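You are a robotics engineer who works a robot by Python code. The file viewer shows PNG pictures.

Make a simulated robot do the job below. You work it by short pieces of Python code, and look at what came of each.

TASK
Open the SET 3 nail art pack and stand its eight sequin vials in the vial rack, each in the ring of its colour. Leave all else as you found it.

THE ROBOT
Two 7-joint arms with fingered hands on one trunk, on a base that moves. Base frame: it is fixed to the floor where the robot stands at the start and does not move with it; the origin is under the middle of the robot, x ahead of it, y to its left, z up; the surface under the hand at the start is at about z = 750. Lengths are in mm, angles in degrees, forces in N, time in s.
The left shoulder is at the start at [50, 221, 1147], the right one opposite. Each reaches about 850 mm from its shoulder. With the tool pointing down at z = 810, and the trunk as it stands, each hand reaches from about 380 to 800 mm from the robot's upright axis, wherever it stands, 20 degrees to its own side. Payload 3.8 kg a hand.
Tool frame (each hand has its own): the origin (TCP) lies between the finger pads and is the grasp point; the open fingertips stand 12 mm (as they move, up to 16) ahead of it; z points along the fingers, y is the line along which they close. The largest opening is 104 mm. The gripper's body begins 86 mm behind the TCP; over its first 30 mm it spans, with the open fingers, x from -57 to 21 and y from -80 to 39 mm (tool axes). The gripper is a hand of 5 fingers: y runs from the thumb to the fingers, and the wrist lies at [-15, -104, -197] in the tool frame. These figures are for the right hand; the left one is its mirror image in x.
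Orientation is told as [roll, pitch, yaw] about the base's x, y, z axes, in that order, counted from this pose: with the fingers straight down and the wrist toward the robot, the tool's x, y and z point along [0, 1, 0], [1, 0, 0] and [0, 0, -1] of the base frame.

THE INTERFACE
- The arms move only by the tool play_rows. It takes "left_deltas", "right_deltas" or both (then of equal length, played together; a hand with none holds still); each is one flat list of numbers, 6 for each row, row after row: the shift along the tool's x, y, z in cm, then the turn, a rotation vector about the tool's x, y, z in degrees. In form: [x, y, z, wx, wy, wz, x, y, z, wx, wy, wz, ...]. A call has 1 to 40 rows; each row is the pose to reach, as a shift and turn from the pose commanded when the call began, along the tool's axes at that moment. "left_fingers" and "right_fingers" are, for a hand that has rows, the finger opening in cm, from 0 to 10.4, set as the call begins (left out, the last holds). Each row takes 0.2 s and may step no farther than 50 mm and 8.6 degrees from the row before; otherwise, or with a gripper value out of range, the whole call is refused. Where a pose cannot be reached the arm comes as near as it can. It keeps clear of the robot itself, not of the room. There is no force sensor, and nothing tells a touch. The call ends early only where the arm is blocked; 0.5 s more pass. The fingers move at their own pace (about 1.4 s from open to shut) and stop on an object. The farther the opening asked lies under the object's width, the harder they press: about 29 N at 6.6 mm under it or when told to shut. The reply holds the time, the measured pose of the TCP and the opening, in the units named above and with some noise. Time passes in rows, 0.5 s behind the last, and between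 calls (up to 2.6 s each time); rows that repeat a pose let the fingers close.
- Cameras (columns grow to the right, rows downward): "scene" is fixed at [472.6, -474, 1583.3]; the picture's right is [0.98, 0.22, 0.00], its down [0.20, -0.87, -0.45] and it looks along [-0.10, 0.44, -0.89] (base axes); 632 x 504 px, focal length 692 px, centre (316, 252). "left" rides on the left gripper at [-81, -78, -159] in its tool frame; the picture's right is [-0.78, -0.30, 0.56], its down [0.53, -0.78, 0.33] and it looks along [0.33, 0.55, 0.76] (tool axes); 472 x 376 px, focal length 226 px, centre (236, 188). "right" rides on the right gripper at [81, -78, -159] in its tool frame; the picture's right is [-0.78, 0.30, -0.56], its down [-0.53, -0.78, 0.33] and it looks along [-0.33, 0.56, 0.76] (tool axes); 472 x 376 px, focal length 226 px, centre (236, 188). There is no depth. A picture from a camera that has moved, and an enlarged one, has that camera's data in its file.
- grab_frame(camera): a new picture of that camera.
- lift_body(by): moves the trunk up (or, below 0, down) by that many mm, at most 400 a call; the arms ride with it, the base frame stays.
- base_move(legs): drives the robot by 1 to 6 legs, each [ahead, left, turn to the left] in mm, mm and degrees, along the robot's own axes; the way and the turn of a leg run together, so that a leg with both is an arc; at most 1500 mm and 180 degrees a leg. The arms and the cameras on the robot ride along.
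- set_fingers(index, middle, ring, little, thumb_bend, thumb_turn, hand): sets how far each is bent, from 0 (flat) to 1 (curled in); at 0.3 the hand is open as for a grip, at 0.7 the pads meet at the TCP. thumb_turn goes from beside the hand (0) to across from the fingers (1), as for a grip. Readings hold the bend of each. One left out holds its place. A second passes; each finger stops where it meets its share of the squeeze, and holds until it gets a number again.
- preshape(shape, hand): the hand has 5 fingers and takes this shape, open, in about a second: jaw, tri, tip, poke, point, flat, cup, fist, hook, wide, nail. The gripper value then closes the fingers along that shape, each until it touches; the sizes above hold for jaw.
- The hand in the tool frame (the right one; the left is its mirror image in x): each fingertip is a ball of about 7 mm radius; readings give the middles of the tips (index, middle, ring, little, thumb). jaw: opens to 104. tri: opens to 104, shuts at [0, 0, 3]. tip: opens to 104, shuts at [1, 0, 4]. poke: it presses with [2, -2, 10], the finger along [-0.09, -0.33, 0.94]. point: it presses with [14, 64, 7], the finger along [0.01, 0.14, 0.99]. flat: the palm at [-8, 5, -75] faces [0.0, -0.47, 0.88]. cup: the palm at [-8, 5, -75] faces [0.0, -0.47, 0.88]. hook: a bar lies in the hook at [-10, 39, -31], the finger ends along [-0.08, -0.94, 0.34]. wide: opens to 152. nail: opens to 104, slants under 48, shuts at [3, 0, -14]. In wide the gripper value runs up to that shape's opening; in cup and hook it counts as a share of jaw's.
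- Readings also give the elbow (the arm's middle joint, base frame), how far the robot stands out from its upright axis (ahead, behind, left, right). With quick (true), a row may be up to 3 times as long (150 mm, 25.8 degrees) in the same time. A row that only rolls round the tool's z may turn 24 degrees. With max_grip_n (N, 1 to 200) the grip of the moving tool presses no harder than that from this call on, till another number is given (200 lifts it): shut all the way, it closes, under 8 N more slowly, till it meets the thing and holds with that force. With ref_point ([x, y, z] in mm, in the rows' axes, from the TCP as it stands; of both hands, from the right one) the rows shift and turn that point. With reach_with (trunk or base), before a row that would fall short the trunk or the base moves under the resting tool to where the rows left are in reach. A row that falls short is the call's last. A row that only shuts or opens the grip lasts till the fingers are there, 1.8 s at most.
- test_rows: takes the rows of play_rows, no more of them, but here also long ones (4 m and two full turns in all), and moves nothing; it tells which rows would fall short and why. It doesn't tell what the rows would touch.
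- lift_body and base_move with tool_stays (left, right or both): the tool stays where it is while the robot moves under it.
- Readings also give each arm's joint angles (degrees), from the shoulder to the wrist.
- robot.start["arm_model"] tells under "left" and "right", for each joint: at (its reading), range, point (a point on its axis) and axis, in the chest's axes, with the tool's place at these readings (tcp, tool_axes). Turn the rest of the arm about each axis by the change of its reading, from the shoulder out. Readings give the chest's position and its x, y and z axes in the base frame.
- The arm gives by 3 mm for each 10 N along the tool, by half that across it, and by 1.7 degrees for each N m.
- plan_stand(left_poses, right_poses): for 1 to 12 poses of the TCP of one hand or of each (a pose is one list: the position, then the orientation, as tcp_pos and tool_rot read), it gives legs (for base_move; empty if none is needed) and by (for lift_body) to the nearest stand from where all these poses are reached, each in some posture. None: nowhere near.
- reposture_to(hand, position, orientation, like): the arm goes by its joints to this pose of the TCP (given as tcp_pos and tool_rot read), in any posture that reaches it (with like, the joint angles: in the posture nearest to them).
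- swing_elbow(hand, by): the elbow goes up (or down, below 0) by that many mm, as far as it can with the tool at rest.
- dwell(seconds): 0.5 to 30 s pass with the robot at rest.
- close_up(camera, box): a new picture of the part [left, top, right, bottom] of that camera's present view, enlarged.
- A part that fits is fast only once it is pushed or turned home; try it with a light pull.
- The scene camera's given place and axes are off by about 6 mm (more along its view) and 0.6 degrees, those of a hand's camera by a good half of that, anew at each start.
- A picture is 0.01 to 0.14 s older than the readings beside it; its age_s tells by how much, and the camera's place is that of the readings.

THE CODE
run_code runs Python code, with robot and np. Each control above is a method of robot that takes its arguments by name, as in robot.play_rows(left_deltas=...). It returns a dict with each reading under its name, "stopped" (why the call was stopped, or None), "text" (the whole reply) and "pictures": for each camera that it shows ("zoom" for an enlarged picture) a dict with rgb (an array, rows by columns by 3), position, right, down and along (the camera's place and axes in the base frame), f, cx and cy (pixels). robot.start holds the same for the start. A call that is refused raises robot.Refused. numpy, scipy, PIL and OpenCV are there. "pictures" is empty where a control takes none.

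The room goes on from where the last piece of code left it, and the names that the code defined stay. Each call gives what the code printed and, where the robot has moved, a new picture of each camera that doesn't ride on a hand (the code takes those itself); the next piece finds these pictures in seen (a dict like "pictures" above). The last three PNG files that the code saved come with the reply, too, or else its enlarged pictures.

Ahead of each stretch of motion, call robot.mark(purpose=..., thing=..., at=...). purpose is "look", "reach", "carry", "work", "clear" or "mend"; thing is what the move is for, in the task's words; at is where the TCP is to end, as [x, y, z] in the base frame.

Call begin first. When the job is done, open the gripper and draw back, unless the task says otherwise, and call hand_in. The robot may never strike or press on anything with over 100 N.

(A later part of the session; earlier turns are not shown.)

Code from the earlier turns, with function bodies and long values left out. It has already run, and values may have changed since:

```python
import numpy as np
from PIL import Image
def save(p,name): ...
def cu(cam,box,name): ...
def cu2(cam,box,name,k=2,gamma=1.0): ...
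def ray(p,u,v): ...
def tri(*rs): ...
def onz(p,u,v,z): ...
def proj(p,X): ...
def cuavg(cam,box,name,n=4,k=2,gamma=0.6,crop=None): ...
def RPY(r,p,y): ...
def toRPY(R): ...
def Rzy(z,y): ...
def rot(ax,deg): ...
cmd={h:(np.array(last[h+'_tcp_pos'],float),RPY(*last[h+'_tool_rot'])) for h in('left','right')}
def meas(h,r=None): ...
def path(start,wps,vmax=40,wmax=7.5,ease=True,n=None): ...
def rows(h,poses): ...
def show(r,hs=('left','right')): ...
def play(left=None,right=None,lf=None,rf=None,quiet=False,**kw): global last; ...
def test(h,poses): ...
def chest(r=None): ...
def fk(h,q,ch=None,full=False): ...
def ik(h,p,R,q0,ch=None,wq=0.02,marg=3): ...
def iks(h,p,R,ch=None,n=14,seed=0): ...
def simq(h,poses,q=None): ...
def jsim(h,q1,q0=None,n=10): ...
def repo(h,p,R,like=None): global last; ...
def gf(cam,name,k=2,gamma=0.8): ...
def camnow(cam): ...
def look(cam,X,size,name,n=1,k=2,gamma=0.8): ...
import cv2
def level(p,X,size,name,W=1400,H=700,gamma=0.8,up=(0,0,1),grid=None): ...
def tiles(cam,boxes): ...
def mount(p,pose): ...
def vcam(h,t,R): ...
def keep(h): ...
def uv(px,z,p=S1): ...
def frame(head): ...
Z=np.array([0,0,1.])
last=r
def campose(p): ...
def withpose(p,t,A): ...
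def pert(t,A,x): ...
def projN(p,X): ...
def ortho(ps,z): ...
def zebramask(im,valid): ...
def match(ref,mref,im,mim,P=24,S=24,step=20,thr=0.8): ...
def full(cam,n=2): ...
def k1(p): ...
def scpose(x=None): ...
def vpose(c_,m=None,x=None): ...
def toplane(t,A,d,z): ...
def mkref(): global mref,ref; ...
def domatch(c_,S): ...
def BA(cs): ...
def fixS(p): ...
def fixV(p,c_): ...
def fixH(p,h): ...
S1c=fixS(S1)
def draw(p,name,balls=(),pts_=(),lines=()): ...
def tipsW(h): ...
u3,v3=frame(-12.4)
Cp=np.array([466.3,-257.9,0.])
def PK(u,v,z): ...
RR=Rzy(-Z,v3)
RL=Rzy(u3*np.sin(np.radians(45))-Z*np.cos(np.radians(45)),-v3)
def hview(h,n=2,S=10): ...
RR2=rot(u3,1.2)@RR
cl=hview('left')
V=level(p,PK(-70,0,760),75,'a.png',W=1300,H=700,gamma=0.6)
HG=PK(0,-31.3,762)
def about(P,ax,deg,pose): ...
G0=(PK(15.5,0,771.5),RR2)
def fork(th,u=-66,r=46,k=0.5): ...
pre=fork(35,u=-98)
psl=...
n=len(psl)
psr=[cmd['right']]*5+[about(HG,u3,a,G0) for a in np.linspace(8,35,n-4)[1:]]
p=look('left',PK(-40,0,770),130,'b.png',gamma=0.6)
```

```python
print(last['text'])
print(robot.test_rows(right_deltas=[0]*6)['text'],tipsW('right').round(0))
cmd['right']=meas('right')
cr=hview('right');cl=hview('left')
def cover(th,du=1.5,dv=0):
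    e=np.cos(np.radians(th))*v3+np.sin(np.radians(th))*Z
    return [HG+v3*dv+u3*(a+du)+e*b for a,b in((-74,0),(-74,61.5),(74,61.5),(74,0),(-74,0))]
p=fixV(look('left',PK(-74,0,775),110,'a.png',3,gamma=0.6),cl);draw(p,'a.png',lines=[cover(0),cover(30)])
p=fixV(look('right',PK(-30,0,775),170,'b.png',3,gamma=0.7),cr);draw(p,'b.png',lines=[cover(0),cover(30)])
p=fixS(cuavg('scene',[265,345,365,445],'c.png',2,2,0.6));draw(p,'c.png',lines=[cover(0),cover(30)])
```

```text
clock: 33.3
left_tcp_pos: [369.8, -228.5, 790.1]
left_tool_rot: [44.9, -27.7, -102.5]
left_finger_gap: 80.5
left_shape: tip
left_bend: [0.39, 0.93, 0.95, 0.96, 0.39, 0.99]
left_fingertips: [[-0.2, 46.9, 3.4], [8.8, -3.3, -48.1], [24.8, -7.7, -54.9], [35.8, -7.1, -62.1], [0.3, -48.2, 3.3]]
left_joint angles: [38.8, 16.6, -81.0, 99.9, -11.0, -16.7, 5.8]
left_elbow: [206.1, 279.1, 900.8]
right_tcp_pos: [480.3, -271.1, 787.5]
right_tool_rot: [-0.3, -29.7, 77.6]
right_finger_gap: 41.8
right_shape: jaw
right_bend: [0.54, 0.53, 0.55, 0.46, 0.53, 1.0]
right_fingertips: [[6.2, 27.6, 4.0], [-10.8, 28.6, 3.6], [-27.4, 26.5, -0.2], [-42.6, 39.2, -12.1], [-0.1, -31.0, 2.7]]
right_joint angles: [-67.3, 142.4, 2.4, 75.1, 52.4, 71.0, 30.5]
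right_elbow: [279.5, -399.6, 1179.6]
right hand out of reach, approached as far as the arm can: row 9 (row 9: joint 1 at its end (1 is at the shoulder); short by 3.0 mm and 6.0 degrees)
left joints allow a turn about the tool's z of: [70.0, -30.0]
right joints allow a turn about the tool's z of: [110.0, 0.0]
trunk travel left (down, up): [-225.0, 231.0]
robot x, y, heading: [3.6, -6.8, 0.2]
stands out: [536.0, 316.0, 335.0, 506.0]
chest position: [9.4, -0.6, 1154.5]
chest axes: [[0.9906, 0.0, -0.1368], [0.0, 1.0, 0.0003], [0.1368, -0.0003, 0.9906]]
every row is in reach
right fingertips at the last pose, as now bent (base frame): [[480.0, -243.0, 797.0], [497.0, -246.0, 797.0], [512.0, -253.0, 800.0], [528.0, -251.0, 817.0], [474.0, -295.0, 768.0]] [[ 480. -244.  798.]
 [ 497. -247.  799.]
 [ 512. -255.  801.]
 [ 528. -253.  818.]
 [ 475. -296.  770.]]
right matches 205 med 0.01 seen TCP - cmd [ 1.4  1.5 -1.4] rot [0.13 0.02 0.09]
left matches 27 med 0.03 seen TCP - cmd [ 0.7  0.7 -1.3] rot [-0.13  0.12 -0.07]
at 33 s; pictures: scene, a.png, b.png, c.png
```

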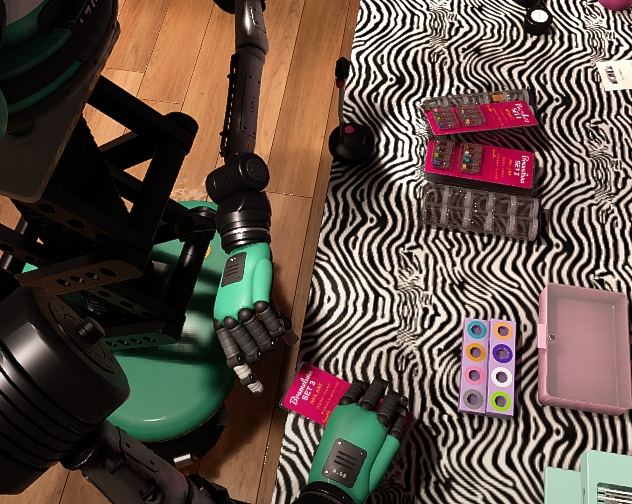

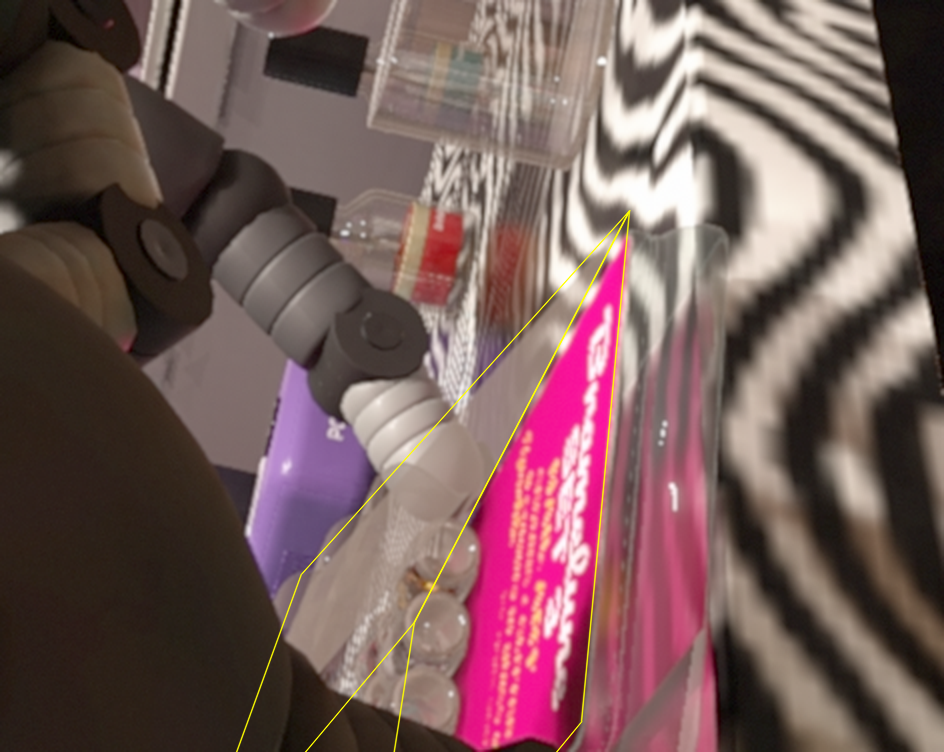

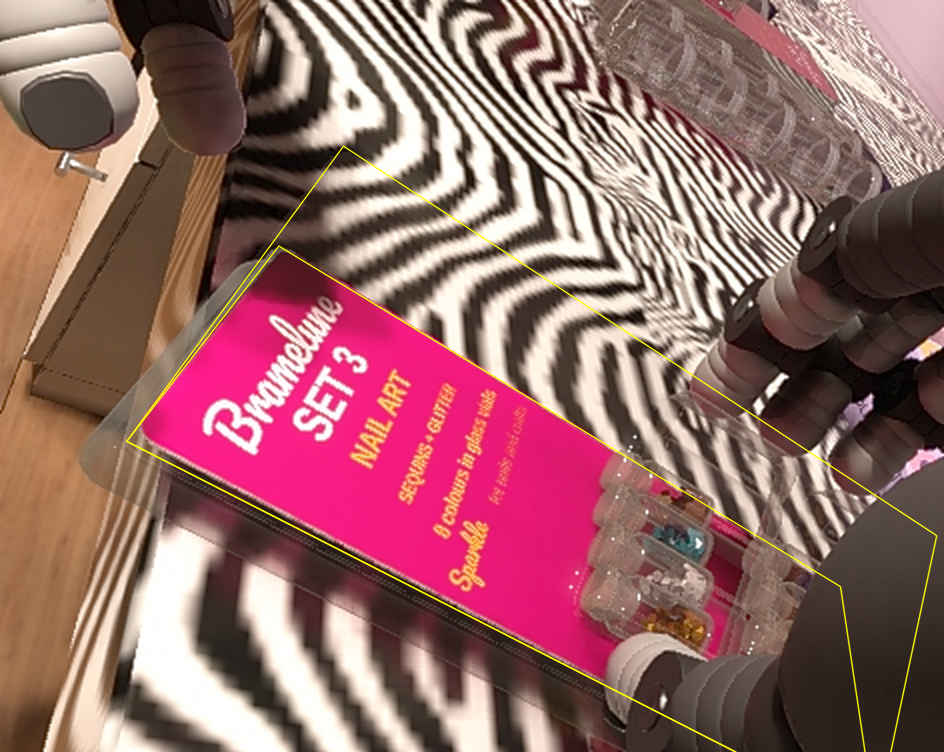

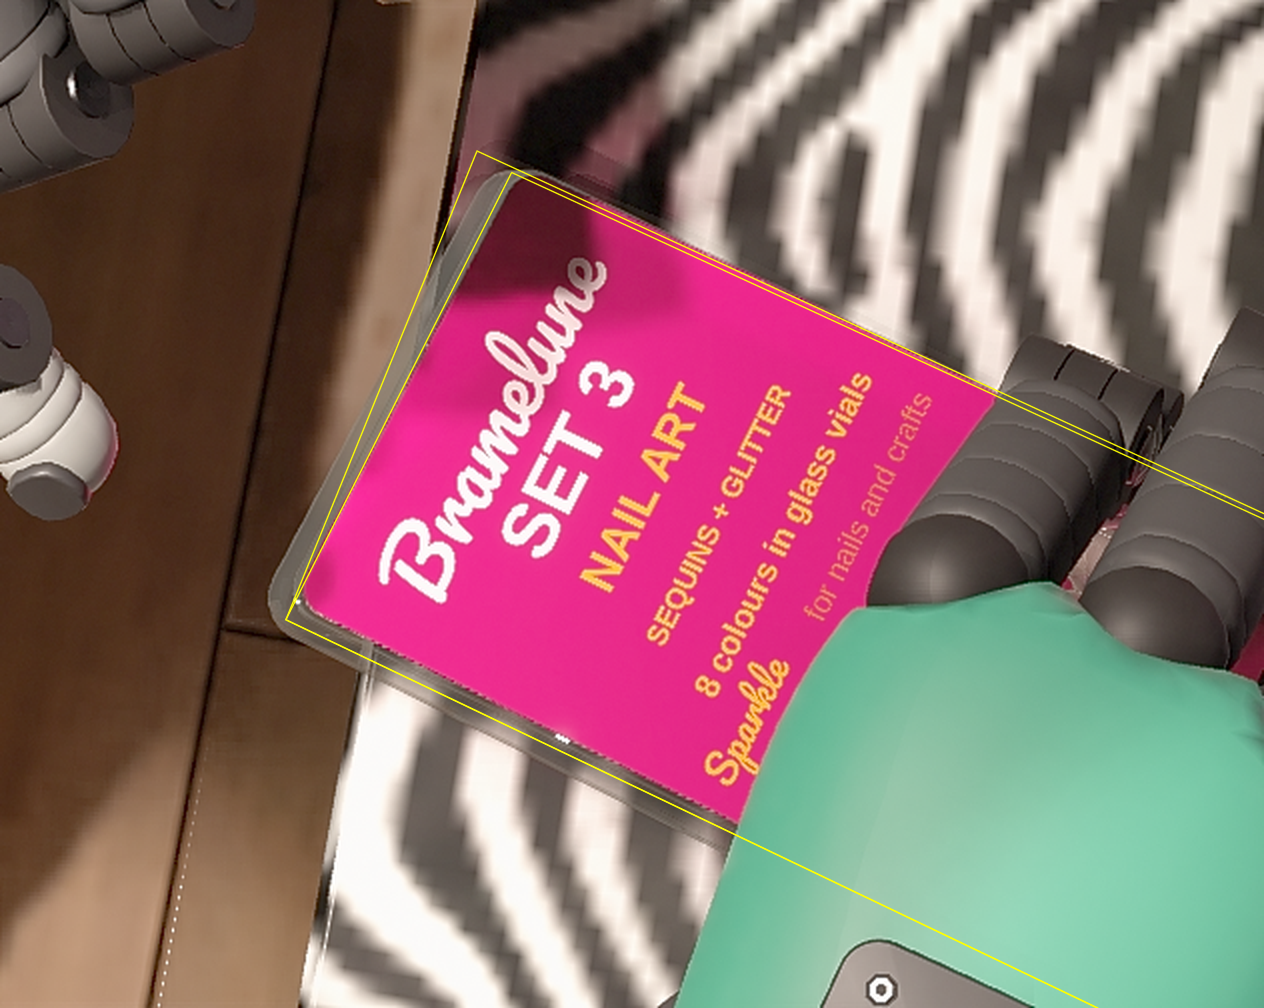

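```python
HG=PK(2,-30.4,762)
def ok(h,ps):
    r=robot.test_rows(**{h+'_deltas':rows(h,ps)})
    good='every row is in reach' in r['text']
    if not good: print(r['text'])
    return good
psl=path(cmd['left'],[fork(33,u=-97)],n=3)+path(fork(33,u=-97),[fork(33,u=-66)],n=4)
assert ok('left',psl)
robot.mark(purpose='reach',thing='SET 3 nail art pack',at=[float(x) for x in psl[-1][0]])
play(left=psl,lf=14,max_grip_n=5)
print(last['left_fingertips'])
p=fixH(look('left',PK(-74,0,775),110,'a.png',3,gamma=0.6),'left');draw(p,'a.png',lines=[cover(30,0)])
p=fixH(look('right',PK(-30,0,775),170,'b.png',3,gamma=0.7),'right');draw(p,'b.png',lines=[cover(30,0)])
# the right hand's way out
t,R=cmd['right']
psr=path(cmd['right'],[(t-R[:,2]*14+Z*2,R),(t-R[:,2]*25+Z*45-v3*10,rot(u3,-10)@R),(PK(15,-75,900),rot(u3,12)@RR)],vmax=25)
print(ok('right',psr));simq('right',psr)
```

```text
t 35.2 stopped None
left [ 403.2 -233.6  788.5] [44.7, -28.5, -102.4] gap 15.6 err [-0.4  1.  -0.5] 0.3 q [42.7, 14.5, -80.8, 93.7, -8.1, -12.5, 6.8] elb [221.4, 265.0, 913.1]
[[-2.0, 12.1, 2.6], [8.8, -3.3, -48.1], [24.5, -6.9, -56.5], [35.8, -7.1, -62.1], [-0.1, -15.5, 2.9]]
True
[ 479. -276.  798.] [-63. 142.   0.  78.  52.  70.  30.] 4.4 elb [ 275. -402. 1197.] wr [ 448. -461.  923.]
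[ 478. -283.  820.] [-58. 143.  -3.  81.  50.  69.  33.] 0.0 elb [ 272. -399. 1218.] wr [ 452. -463.  950.]
[ 476. -289.  841.] [-51. 144.  -7.  85.  48.  66.  36.] 0.0 elb [ 264. -395. 1246.] wr [ 453. -460.  984.]
[ 474. -298.  860.] [-45. 144.  -8.  88.  43.  63.  39.] 0.0 elb [ 253. -396. 1267.] wr [ 453. -460. 1014.]
[ 470. -313.  876.] [-41. 144. -11.  89.  40.  63.  42.] 0.0 elb [ 243. -397. 1282.] wr [ 451. -467. 1037.]
[ 467. -328.  893.] [-37. 144. -13.  89.  36.  63.  46.] 0.0 elb [ 232. -398. 1296.] wr [ 449. -474. 1061.]
[ 465. -334.  900.] [-35. 144. -13.  90.  34.  63.  47.] 0.0 elb [ 227. -398. 1301.] wr [ 449. -478. 1071.]
at 35 s; pictures: scene, a.png, b.png
```

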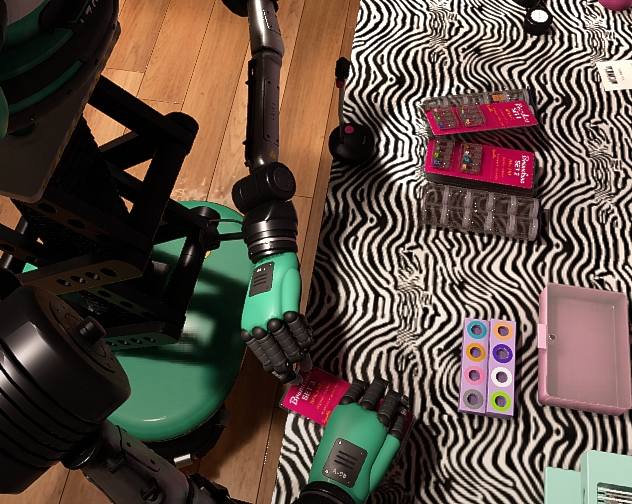

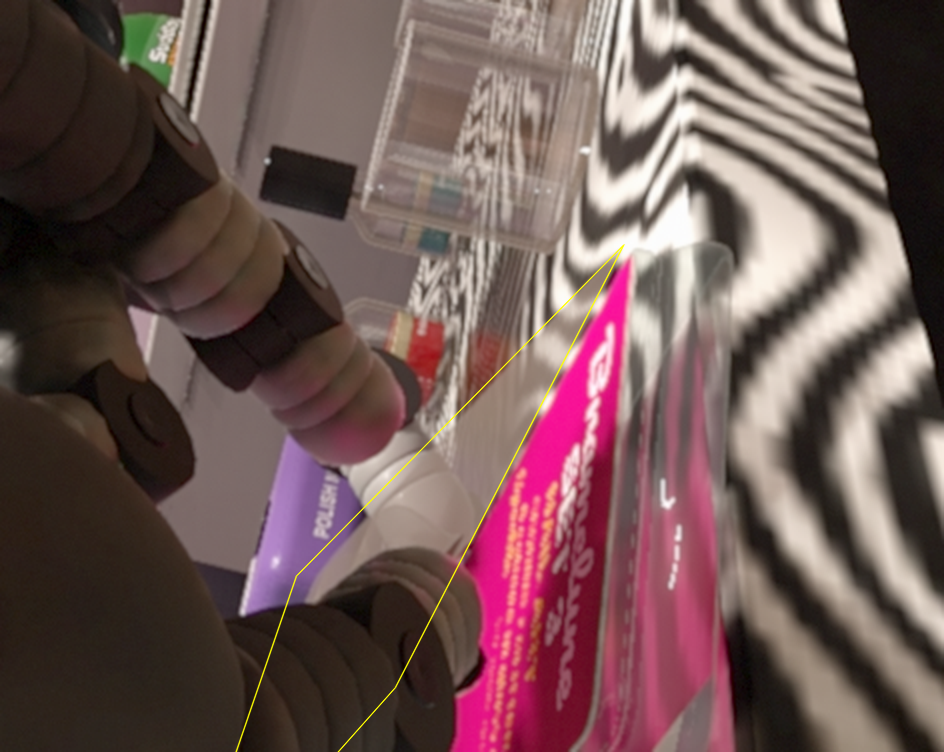

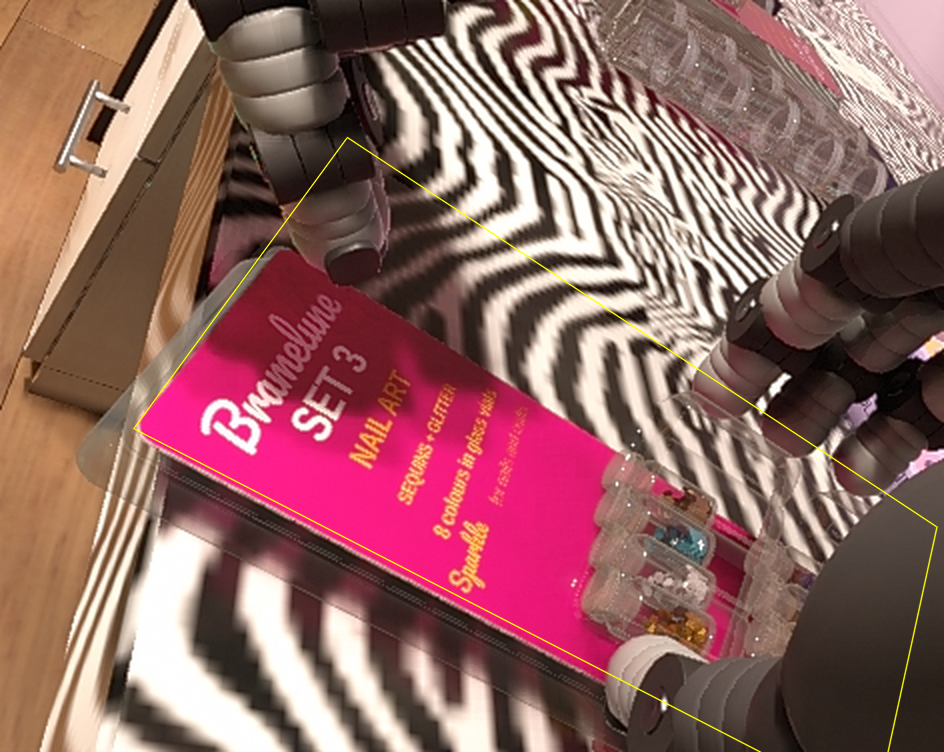

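```python
psr=[cmd['right']]*2+psr
assert ok('right',psr)
robot.mark(purpose='clear',thing='SET 3 nail art pack',at=[float(x) for x in psr[-1][0]])
play(right=psr,rf=56)
cr=hview('right')
p=fixH(look('left',PK(-74,0,775),110,'a.png',3,gamma=0.6),'left');draw(p,'a.png',lines=[cover(30,0)])
p=fixV(look('right',PK(0,0,770),190,'b.png',3,gamma=0.7),cr);draw(p,'b.png',lines=[cover(30,0)])
```

```text
t 38.3 stopped None
right [ 465.6 -333.3  898.2] [0.0, -11.9, 77.4] gap 56.5 err [ 0.8  1.1 -1.8] 0.2 q [-31.4, 135.1, -6.9, 90.6, 20.6, 58.6, 56.0] elb [204.3, -432.4, 1285.3]
right matches 210 med 0.01 seen TCP - cmd [ 1.9  0.9 -2.7] rot [ 0.06  0.03 -0.22]
at 38 s; pictures: scene, a.png, b.png
```

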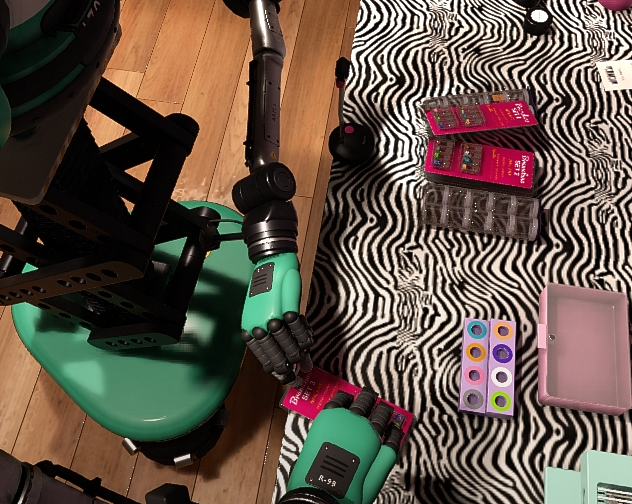

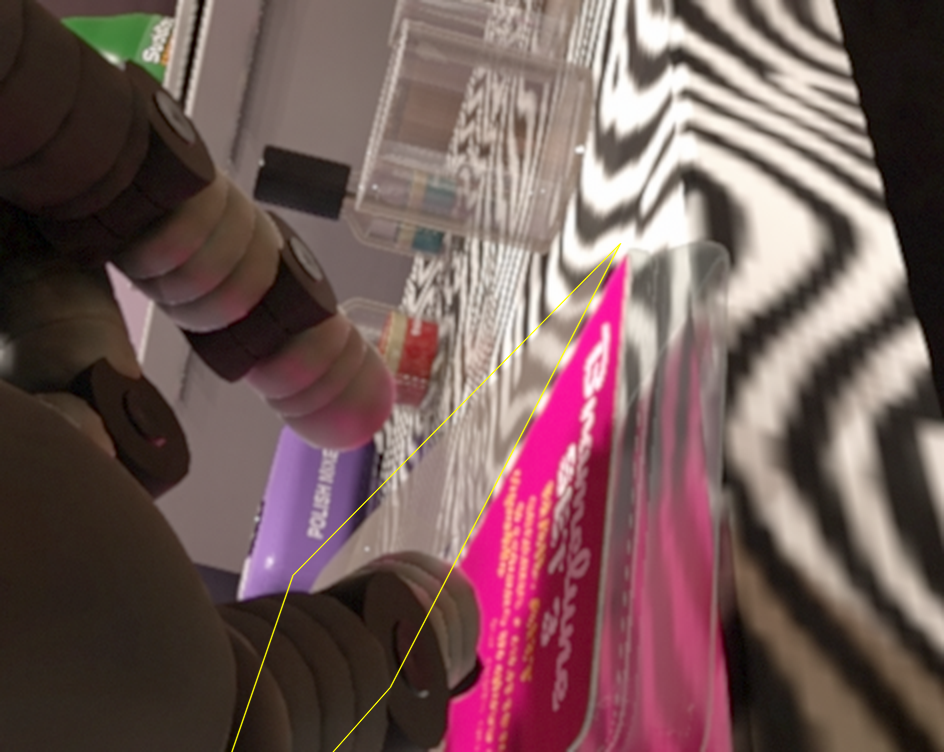

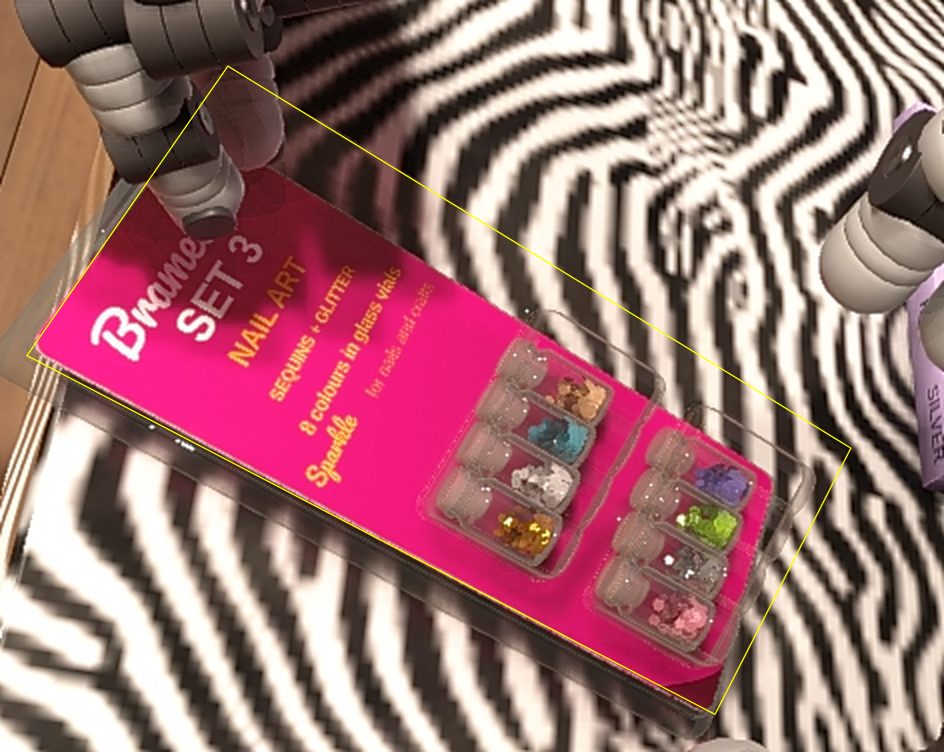

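```python
psl=[fork(a) for a in (37,44,52,60,68,76,83,88)]
assert ok('left',psl)
robot.mark(purpose='work',thing='SET 3 nail art pack',at=[float(x) for x in psl[-1][0]])
play(left=psl)
p=fixH(look('left',PK(-74,-20,775),130,'a.png',3,gamma=0.6),'left');draw(p,'a.png',lines=[cover(0,0),cover(82,0)])
p=fixV(look('right',PK(0,-10,770),190,'b.png',3,gamma=0.7),cr);draw(p,'b.png',lines=[cover(0,0),cover(82,0)])
```

```text
t 40.3 stopped None
left [ 395.6 -271.6  810.9] [44.9, -1.1, -102.3] gap 11.0 err [0.2 0.2 0.7] 0.2 q [66.8, -0.5, -95.6, 92.4, 15.2, -45.1, -2.6] elb [297.1, 192.4, 993.1]
at 40 s; pictures: scene, a.png, b.png
```

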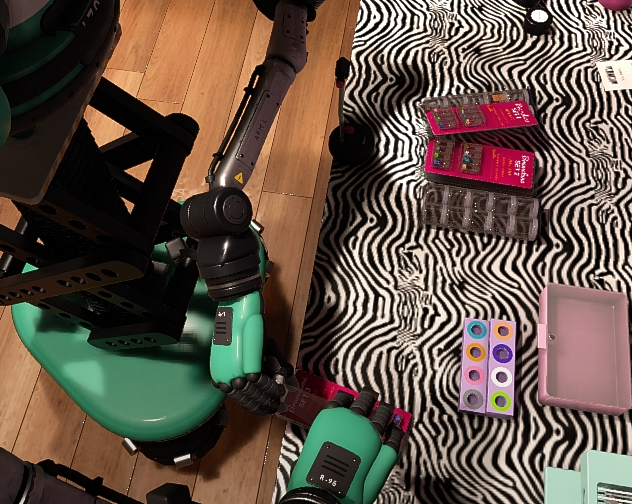

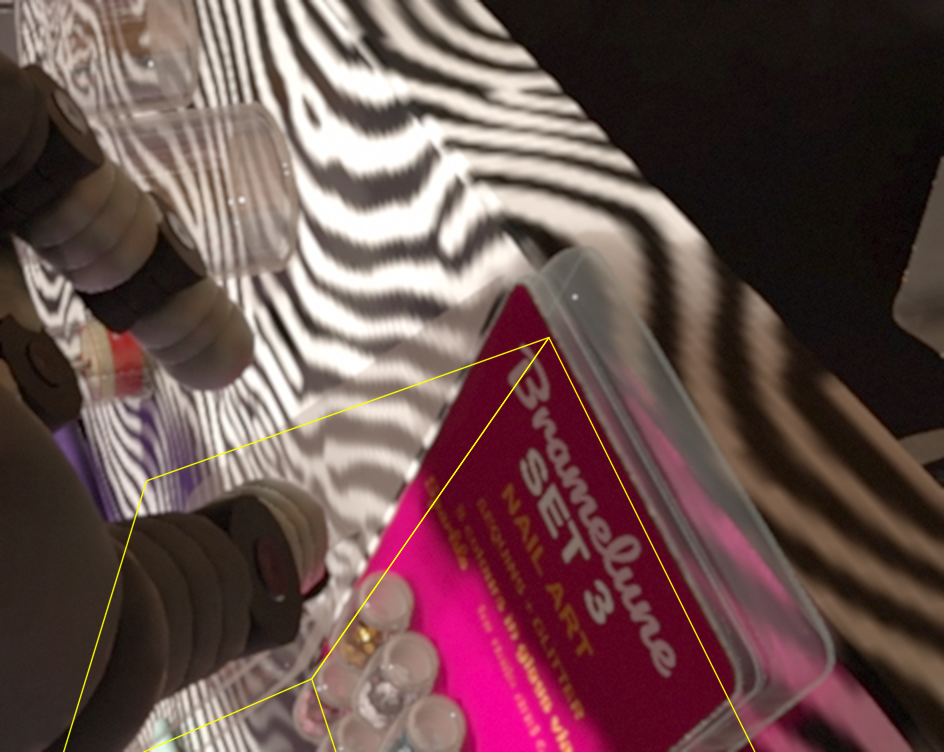

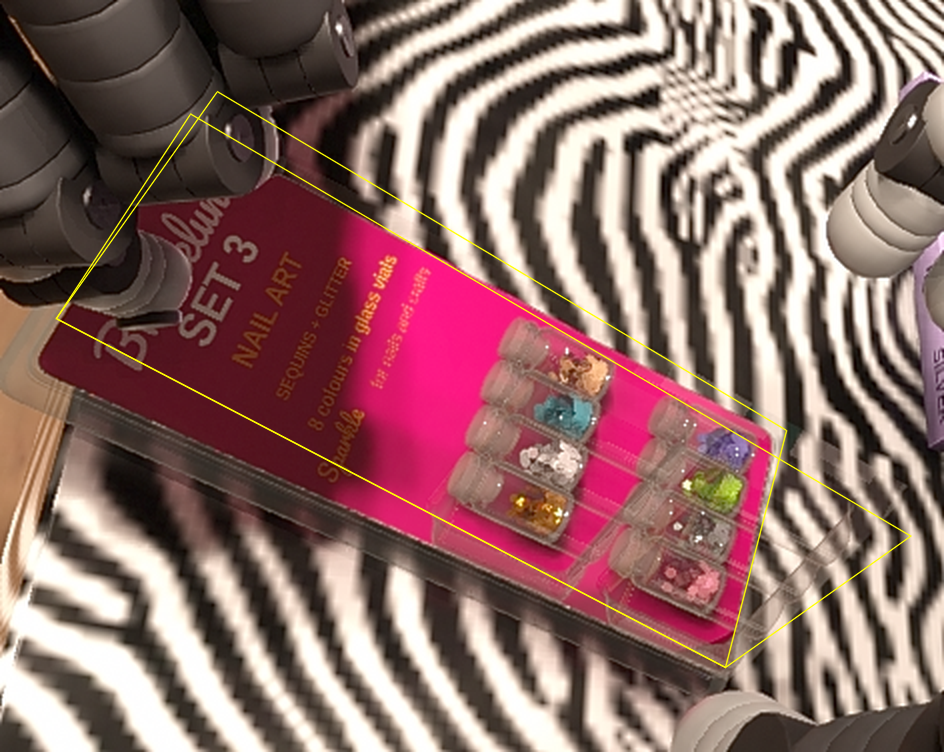

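```python
ZC=761.7
def sample(ps,X):
    acc=np.zeros(X.shape[:-1]+(3,),np.float32);W=np.zeros(X.shape[:-1],np.float32)
    for p in ps:
        uv_,d=projN(p,X);H_,W_=p['rgb'].shape[:2]
        m=(d>20)&(uv_[...,0]>.5)&(uv_[...,0]<W_-.5)&(uv_[...,1]>.5)&(uv_[...,1]<H_-.5)
        im=cv2.remap(np.array(p['rgb'],np.float32),(uv_[...,0]-.5).astype(np.float32),(uv_[...,1]-.5).astype(np.float32),cv2.INTER_CUBIC)
        acc+=im*m[...,None];W+=m
    return acc/np.maximum(W,1e-6)[...,None]
def grid(pose,z,u0,u1,v0,v1,res):
    u,v=frame(pose[2]);a,b=np.meshgrid(np.arange(u0,u1,res)+res/2,np.arange(v1,v0,-res)-res/2)
    return np.array([pose[0],pose[1],z])+a[...,None]*u+b[...,None]*v
PP0=np.array([466.3,-257.9,-12.4])
def feat(im,s): 
    g=np.clip(im[...,1]/(im[...,0]+15),0,1);return cv2.GaussianBlur(g,(0,0),s)
CARDREF=sample([S1c],grid(PP0,ZC,-72,-6,-29,29,0.25))
from scipy.optimize import minimize
def cardfit(ps,x0):
    x=np.array(x0,float)
    for s in(10,4,1.5):
        a=feat(CARDREF,s);a=(a-a.mean())/a.std()
        def f(x):
            b=feat(sample(ps,grid(x,ZC,-72,-6,-29,29,0.25)),s);return -np.mean(a*(b-b.mean()))/b.std()
        r=minimize(f,x,method='Nelder-Mead',options=dict(initial_simplex=x+np.vstack([np.zeros(3),np.eye(3)*s*0.2]),xatol=.02,fatol=1e-4));x=r.x
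    return x,-r.fun
def top(ps,pose,z,name,u0=-90,u1=90,v0=-60,v1=50,res=0.14,gamma=0.8,step=10):
    im=sample(ps,grid(pose,z,u0,u1,v0,v1,res));im=((np.clip(im,0,255)/255)**gamma*255).astype(np.uint8).copy()
    for a in np.arange(np.ceil(u0/step)*step,u1,step):
        for b in np.arange(np.ceil(v0/step)*step,v1,step):
            cv2.drawMarker(im,(int((a-u0)/res),int((v1-b)/res)),(0,255,255),cv2.MARKER_CROSS,7,1)
        cv2.putText(im,'%d'%a,(int((a-u0)/res)-8,12),0,0.45,(0,255,0),1)
    for b in np.arange(np.ceil(v0/step)*step,v1,step): cv2.putText(im,'%d'%b,(2,int((v1-b)/res)+4),0,0.45,(0,255,0),1)
    Image.fromarray(im).save(name)
pk=k1(p)
x,s=cardfit([pk],[468,-261,-7.5]);print(x,s)
top([pk],x,ZC,'a.png')
```

```text
[ 466.15088163 -264.24379971   -8.91394862] 0.5718190670013428
at 40 s; pictures: a.png
```

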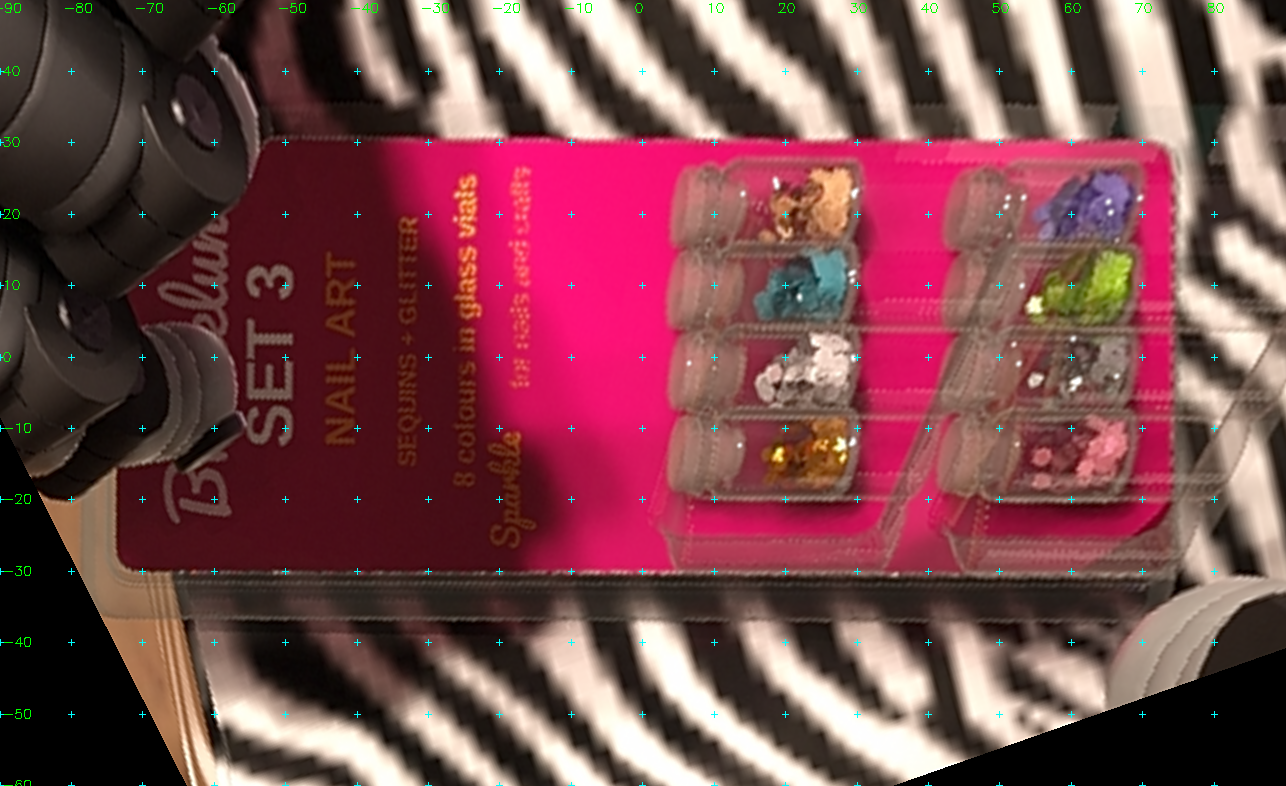

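```python
def setpack(x):
    global Cp,u3,v3,HG,PP,RL,RR
    PP=np.array(x);Cp=np.array([x[0],x[1],0.]);u3,v3=frame(x[2]);HG=PK(0,-31.3,762)
setpack(x)
def fork(th,u=-66,r=52,k=0.5,roll=None):
    e=np.cos(np.radians(th))*v3+np.sin(np.radians(th))*Z
    R=rot(u3,(th-90)*k if roll is None else roll)@RL
    return (HG+u3*u+e*r-R[:,2]*3.2,R)
d=cmd['left'][0]+cmd['left'][1][:,2]*3.2-HG;print(d@u3,np.degrees(np.arctan2(d[2],d@v3)),np.hypot(d[2],d@v3))
psl=[fork(a,r=r_,roll=0) for a,r_ in zip(np.linspace(76,102,12)[1:],np.minimum(np.linspace(48,60,11),53))]
assert ok('left',psl)
robot.mark(purpose='work',thing='SET 3 nail art pack',at=[float(x) for x in psl[-1][0]])
play(left=psl)
p=fixH(look('left',PK(-74,-20,775),130,'a.png',3,gamma=0.6),'left');draw(p,'a.png',lines=[cover(0,0),cover(94,0)])
p=fixV(look('right',PK(0,-10,770),190,'b.png',3,gamma=0.7),cr);draw(p,'b.png',lines=[cover(0,0),cover(94,0)])
print(cardfit([k1(p)],PP))
```

```text
-66.46810919824286 74.51002186986885 47.704748938766166
t 42.8 stopped None
left [ 391.6 -294.6  816.4] [45.0, -0.1, -102.4] gap 11.0 err [-0.6  0.7  0.3] 0.1 q [64.9, -5.5, -93.2, 87.8, 16.4, -47.0, -6.8] elb [288.5, 163.0, 989.4]
(array([ 465.71027614, -266.30077203,   -7.0285092 ]), np.float64(0.4030075669288635))
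at 43 s; pictures: scene, a.png, b.png
```

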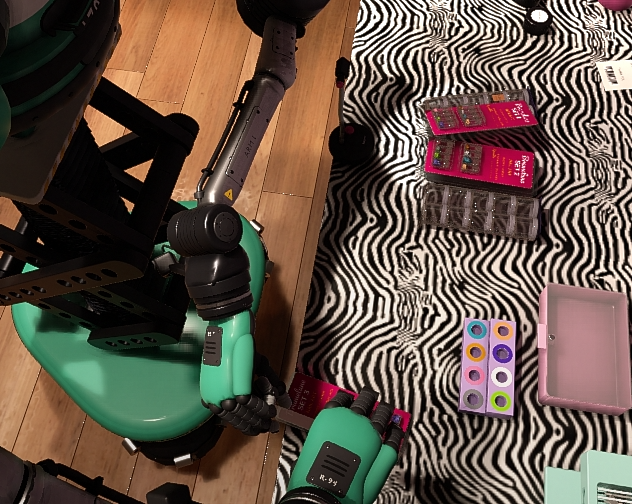

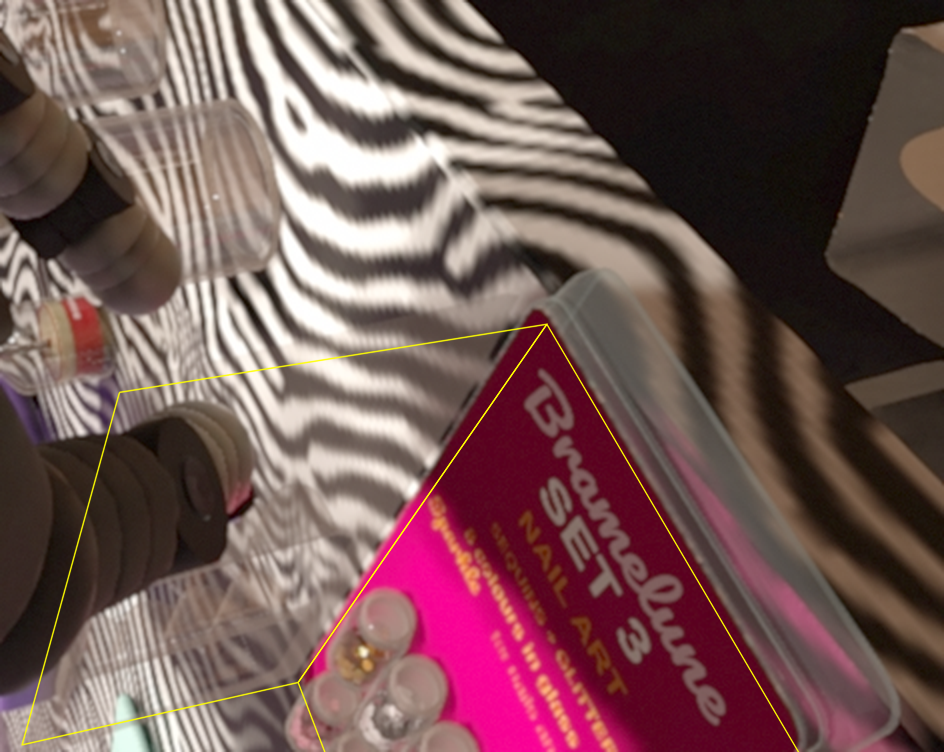

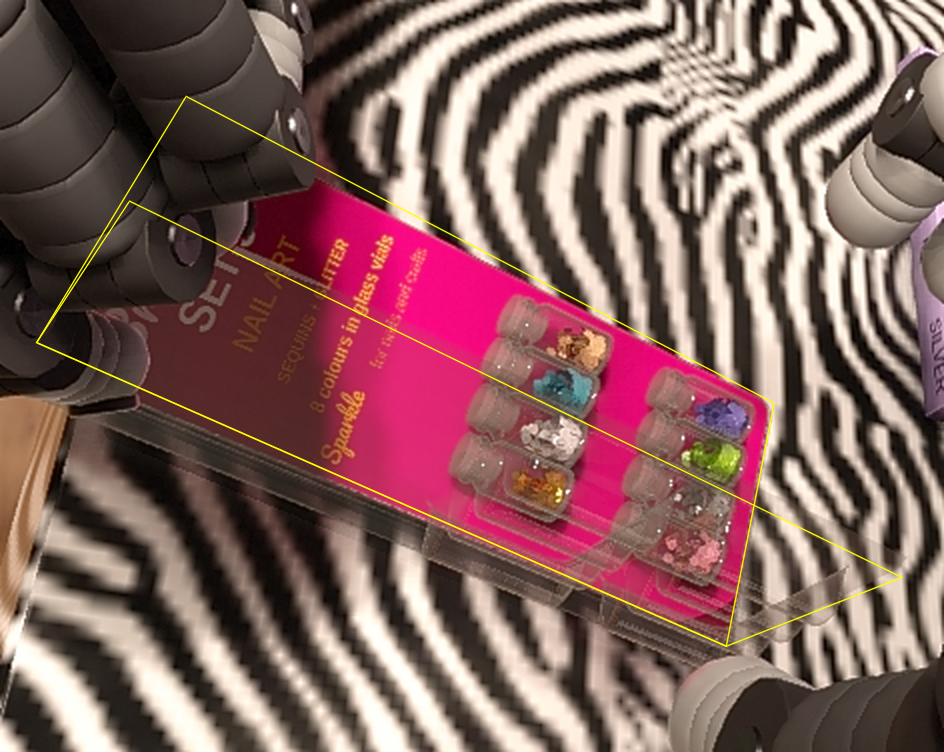

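```python
setpack([465.7,-266.3,-7.0])
d=cmd['left'][0]+cmd['left'][1][:,2]*3.2-HG;a0=np.degrees(np.arctan2(d[2],d@v3));print(d@u3,a0,np.hypot(d[2],d@v3))
psl=[fork(a,r=52,roll=ro) for a,ro in zip(np.linspace(a0,135,11)[1:],np.linspace(0,15,11)[1:])]
assert ok('left',psl)
robot.mark(purpose='work',thing='SET 3 nail art pack',at=[float(x) for x in psl[-1][0]])
play(left=psl)
p=fixH(look('left',PK(-74,-40,775),130,'a.png',3,gamma=0.6),'left');draw(p,'a.png',lines=[cover(0,0),cover(128,0)])
p=fixV(look('right',PK(0,-20,770),190,'b.png',3,gamma=0.7),cr);draw(p,'b.png',lines=[cover(0,0),cover(128,0)])
print(cardfit([k1(p)],PP))
```

```text
-67.17964801950986 97.35924971214037 52.272416112504786
t 45.3 stopped None
left [ 388.8 -325.7  799.6] [43.4, 14.8, -102.6] gap 11.0 err [-0.8  0.2 -1.4] 0.2 q [64.0, -20.7, -92.3, 70.3, 23.5, -57.1, -20.3] elb [265.9, 92.6, 1000.4]
(array([ 465.462242  , -267.25060926,   -6.64366111]), np.float64(0.6957035064697266))
at 45 s; pictures: scene, a.png, b.png
```

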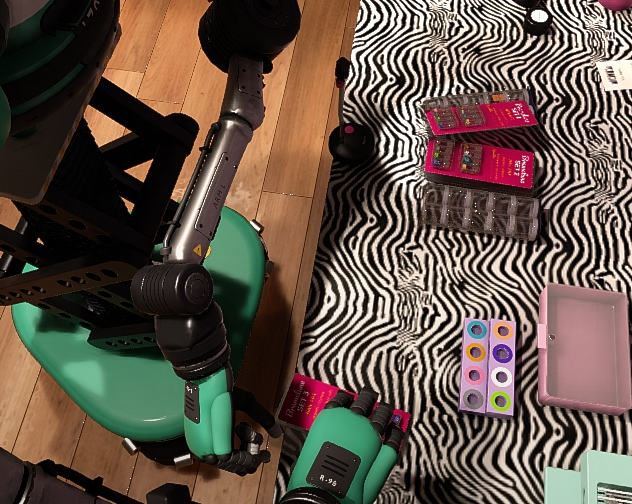

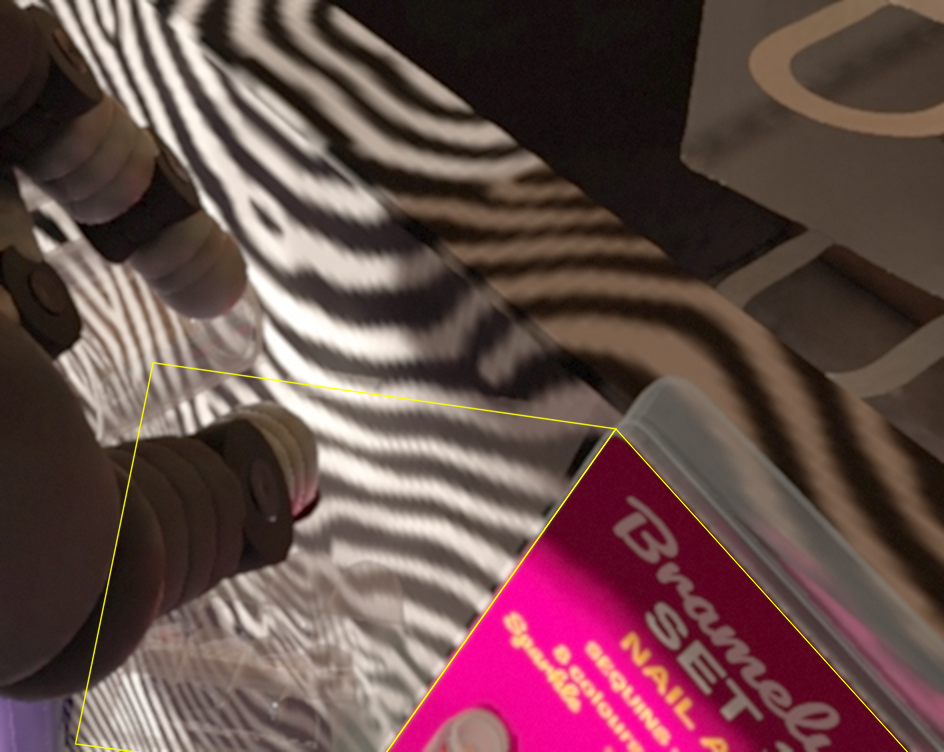

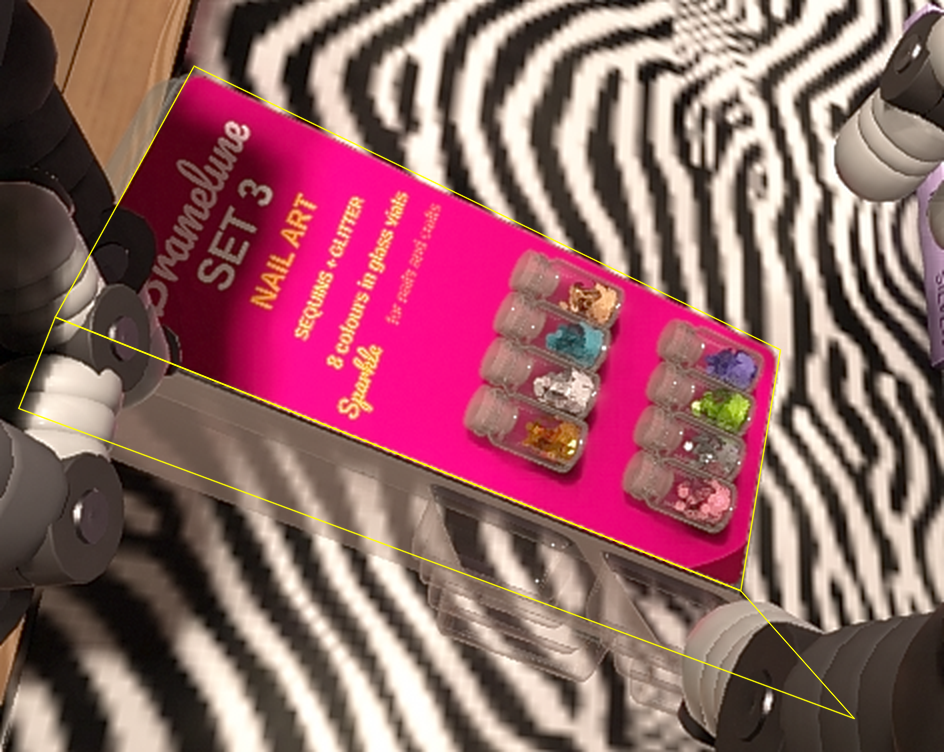

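```python
setpack([465.5,-267.2,-6.65])
def thumbat(th,r=50,u=-66,roll=15):
    e=np.cos(np.radians(th))*v3+np.sin(np.radians(th))*Z;n=np.cross(u3,e)
    R=rot(u3,roll)@RL
    return (HG+u3*u+e*r-n*7.3-R@np.array([0,-13.5,3]),R)
tb=cmd['left'][0]+cmd['left'][1]@np.array([0,-13.5,3])-HG;print(np.degrees(np.arctan2(tb[2],tb@v3)),np.hypot(tb[2],tb@v3),last['left_fingertips'][4])
psl=[thumbat(a,r=48,roll=ro) for a,ro in zip(np.linspace(131,160,8)[1:],np.linspace(15,8,8)[1:])]
assert ok('left',psl)
robot.mark(purpose='work',thing='SET 3 nail art pack',at=[float(x) for x in psl[-1][0]])
play(left=psl)
p=fixH(look('left',PK(-74,-40,765),130,'a.png',3,gamma=0.6),'left');draw(p,'a.png',lines=[cover(0,0),cover(160,0)])
p=fixV(look('right',PK(0,-40,765),210,'b.png',3,gamma=0.7),cr);draw(p,'b.png',lines=[cover(0,0),cover(160,0)])
print(cardfit([k1(p)],PP))
```

```text
119.11842582937348 46.23102192945694 [0.2, -15.1, 4.5]
t 46.9 stopped None
left [ 385.3 -345.   784.7] [44.2, 8.1, -102.5] gap 11.0 err [-1.1  0.9 -0.8] 0.1 q [60.3, -20.9, -92.8, 67.4, 18.1, -48.9, -16.0] elb [253.6, 92.1, 984.1]
(array([ 465.23755328, -267.91397835,   -6.3556885 ]), np.float64(0.9318699240684509))
at 47 s; pictures: scene, a.png, b.png
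```

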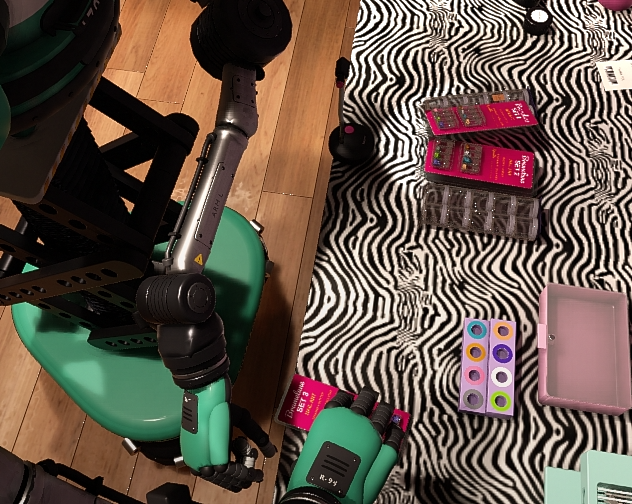

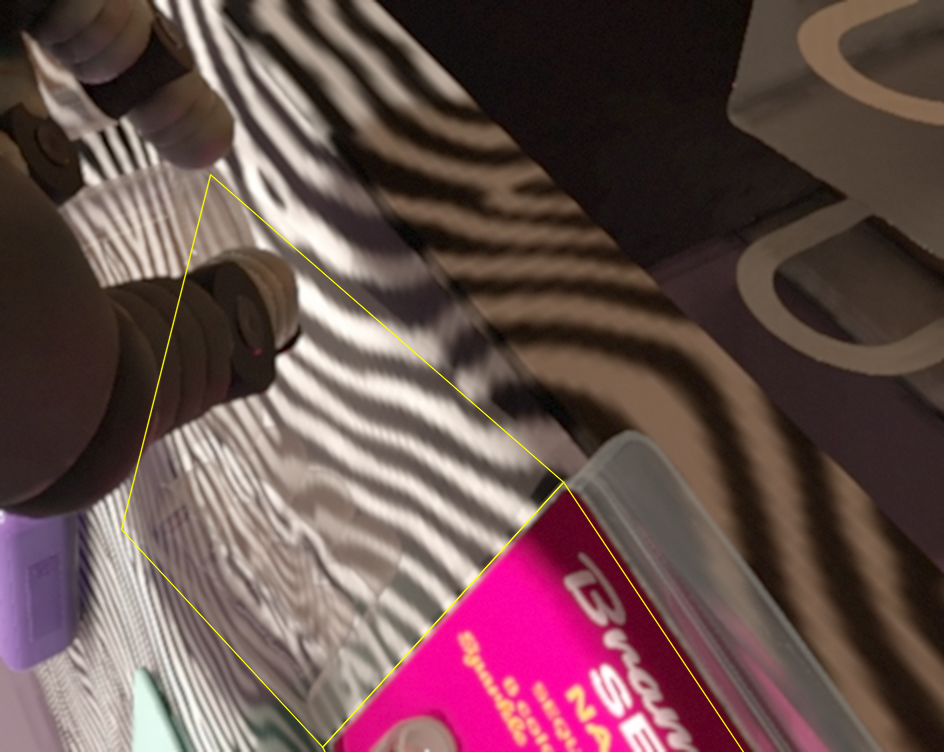

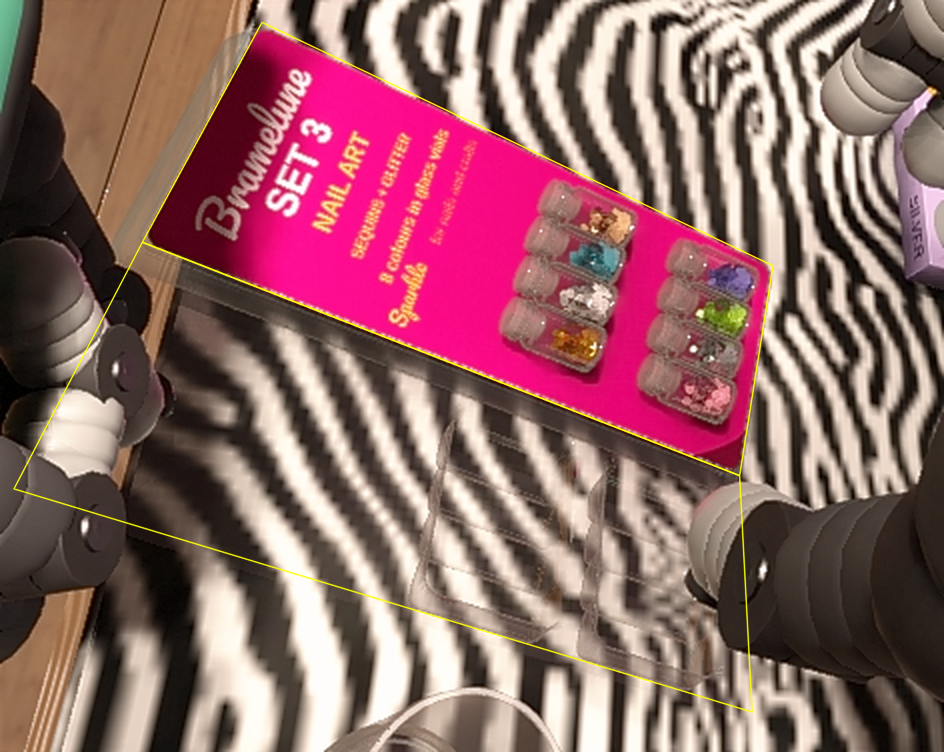

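```python
setpack([465.25,-267.9,-6.36])
box=[150,110,300,230]
before=cuavg('right',box,'c.png',1,2,0.7)
psl=[thumbat(a,r=48,roll=ro) for a,ro in ((162,7.5),(163.5,7),(165,6.5))]
assert ok('left',psl)
robot.mark(purpose='work',thing='SET 3 nail art pack',at=[float(x) for x in psl[-1][0]])
play(left=psl)
cl=hview('left')
p=fixV(look('left',PK(-60,-25,762),170,'a.png',3,gamma=0.6),cl);draw(p,'a.png',lines=[cover(0,0),cover(166,0)])
cr=hview('right')
p=fixV(look('right',PK(0,-40,765),210,'b.png',3,gamma=0.7),cr);draw(p,'b.png',lines=[cover(0,0),cover(166,0)])
print(cardfit([k1(p)],PP))
```

```text
t 48.0 stopped None
left [ 385.7 -348.3  781.1] [44.4, 6.5, -102.3] gap 11.0 err [-0.6  0.5 -1. ] 0.2 q [59.5, -20.9, -92.8, 66.6, 16.9, -47.0, -15.2] elb [254.7, 89.2, 983.2]
left matches 12 med 0.02 seen TCP - cmd [ 1.4  0.9 -0.9] rot [-0.11  0.03  0.06]
right matches 260 med 0.01 seen TCP - cmd [ 2.   1.3 -2.9] rot [ 0.05  0.08 -0.17]
(array([ 465.19787573, -267.59247366,   -6.27269504]), np.float64(0.9463277459144592))
at 48 s; pictures: scene, c.png, a.png, b.png
```

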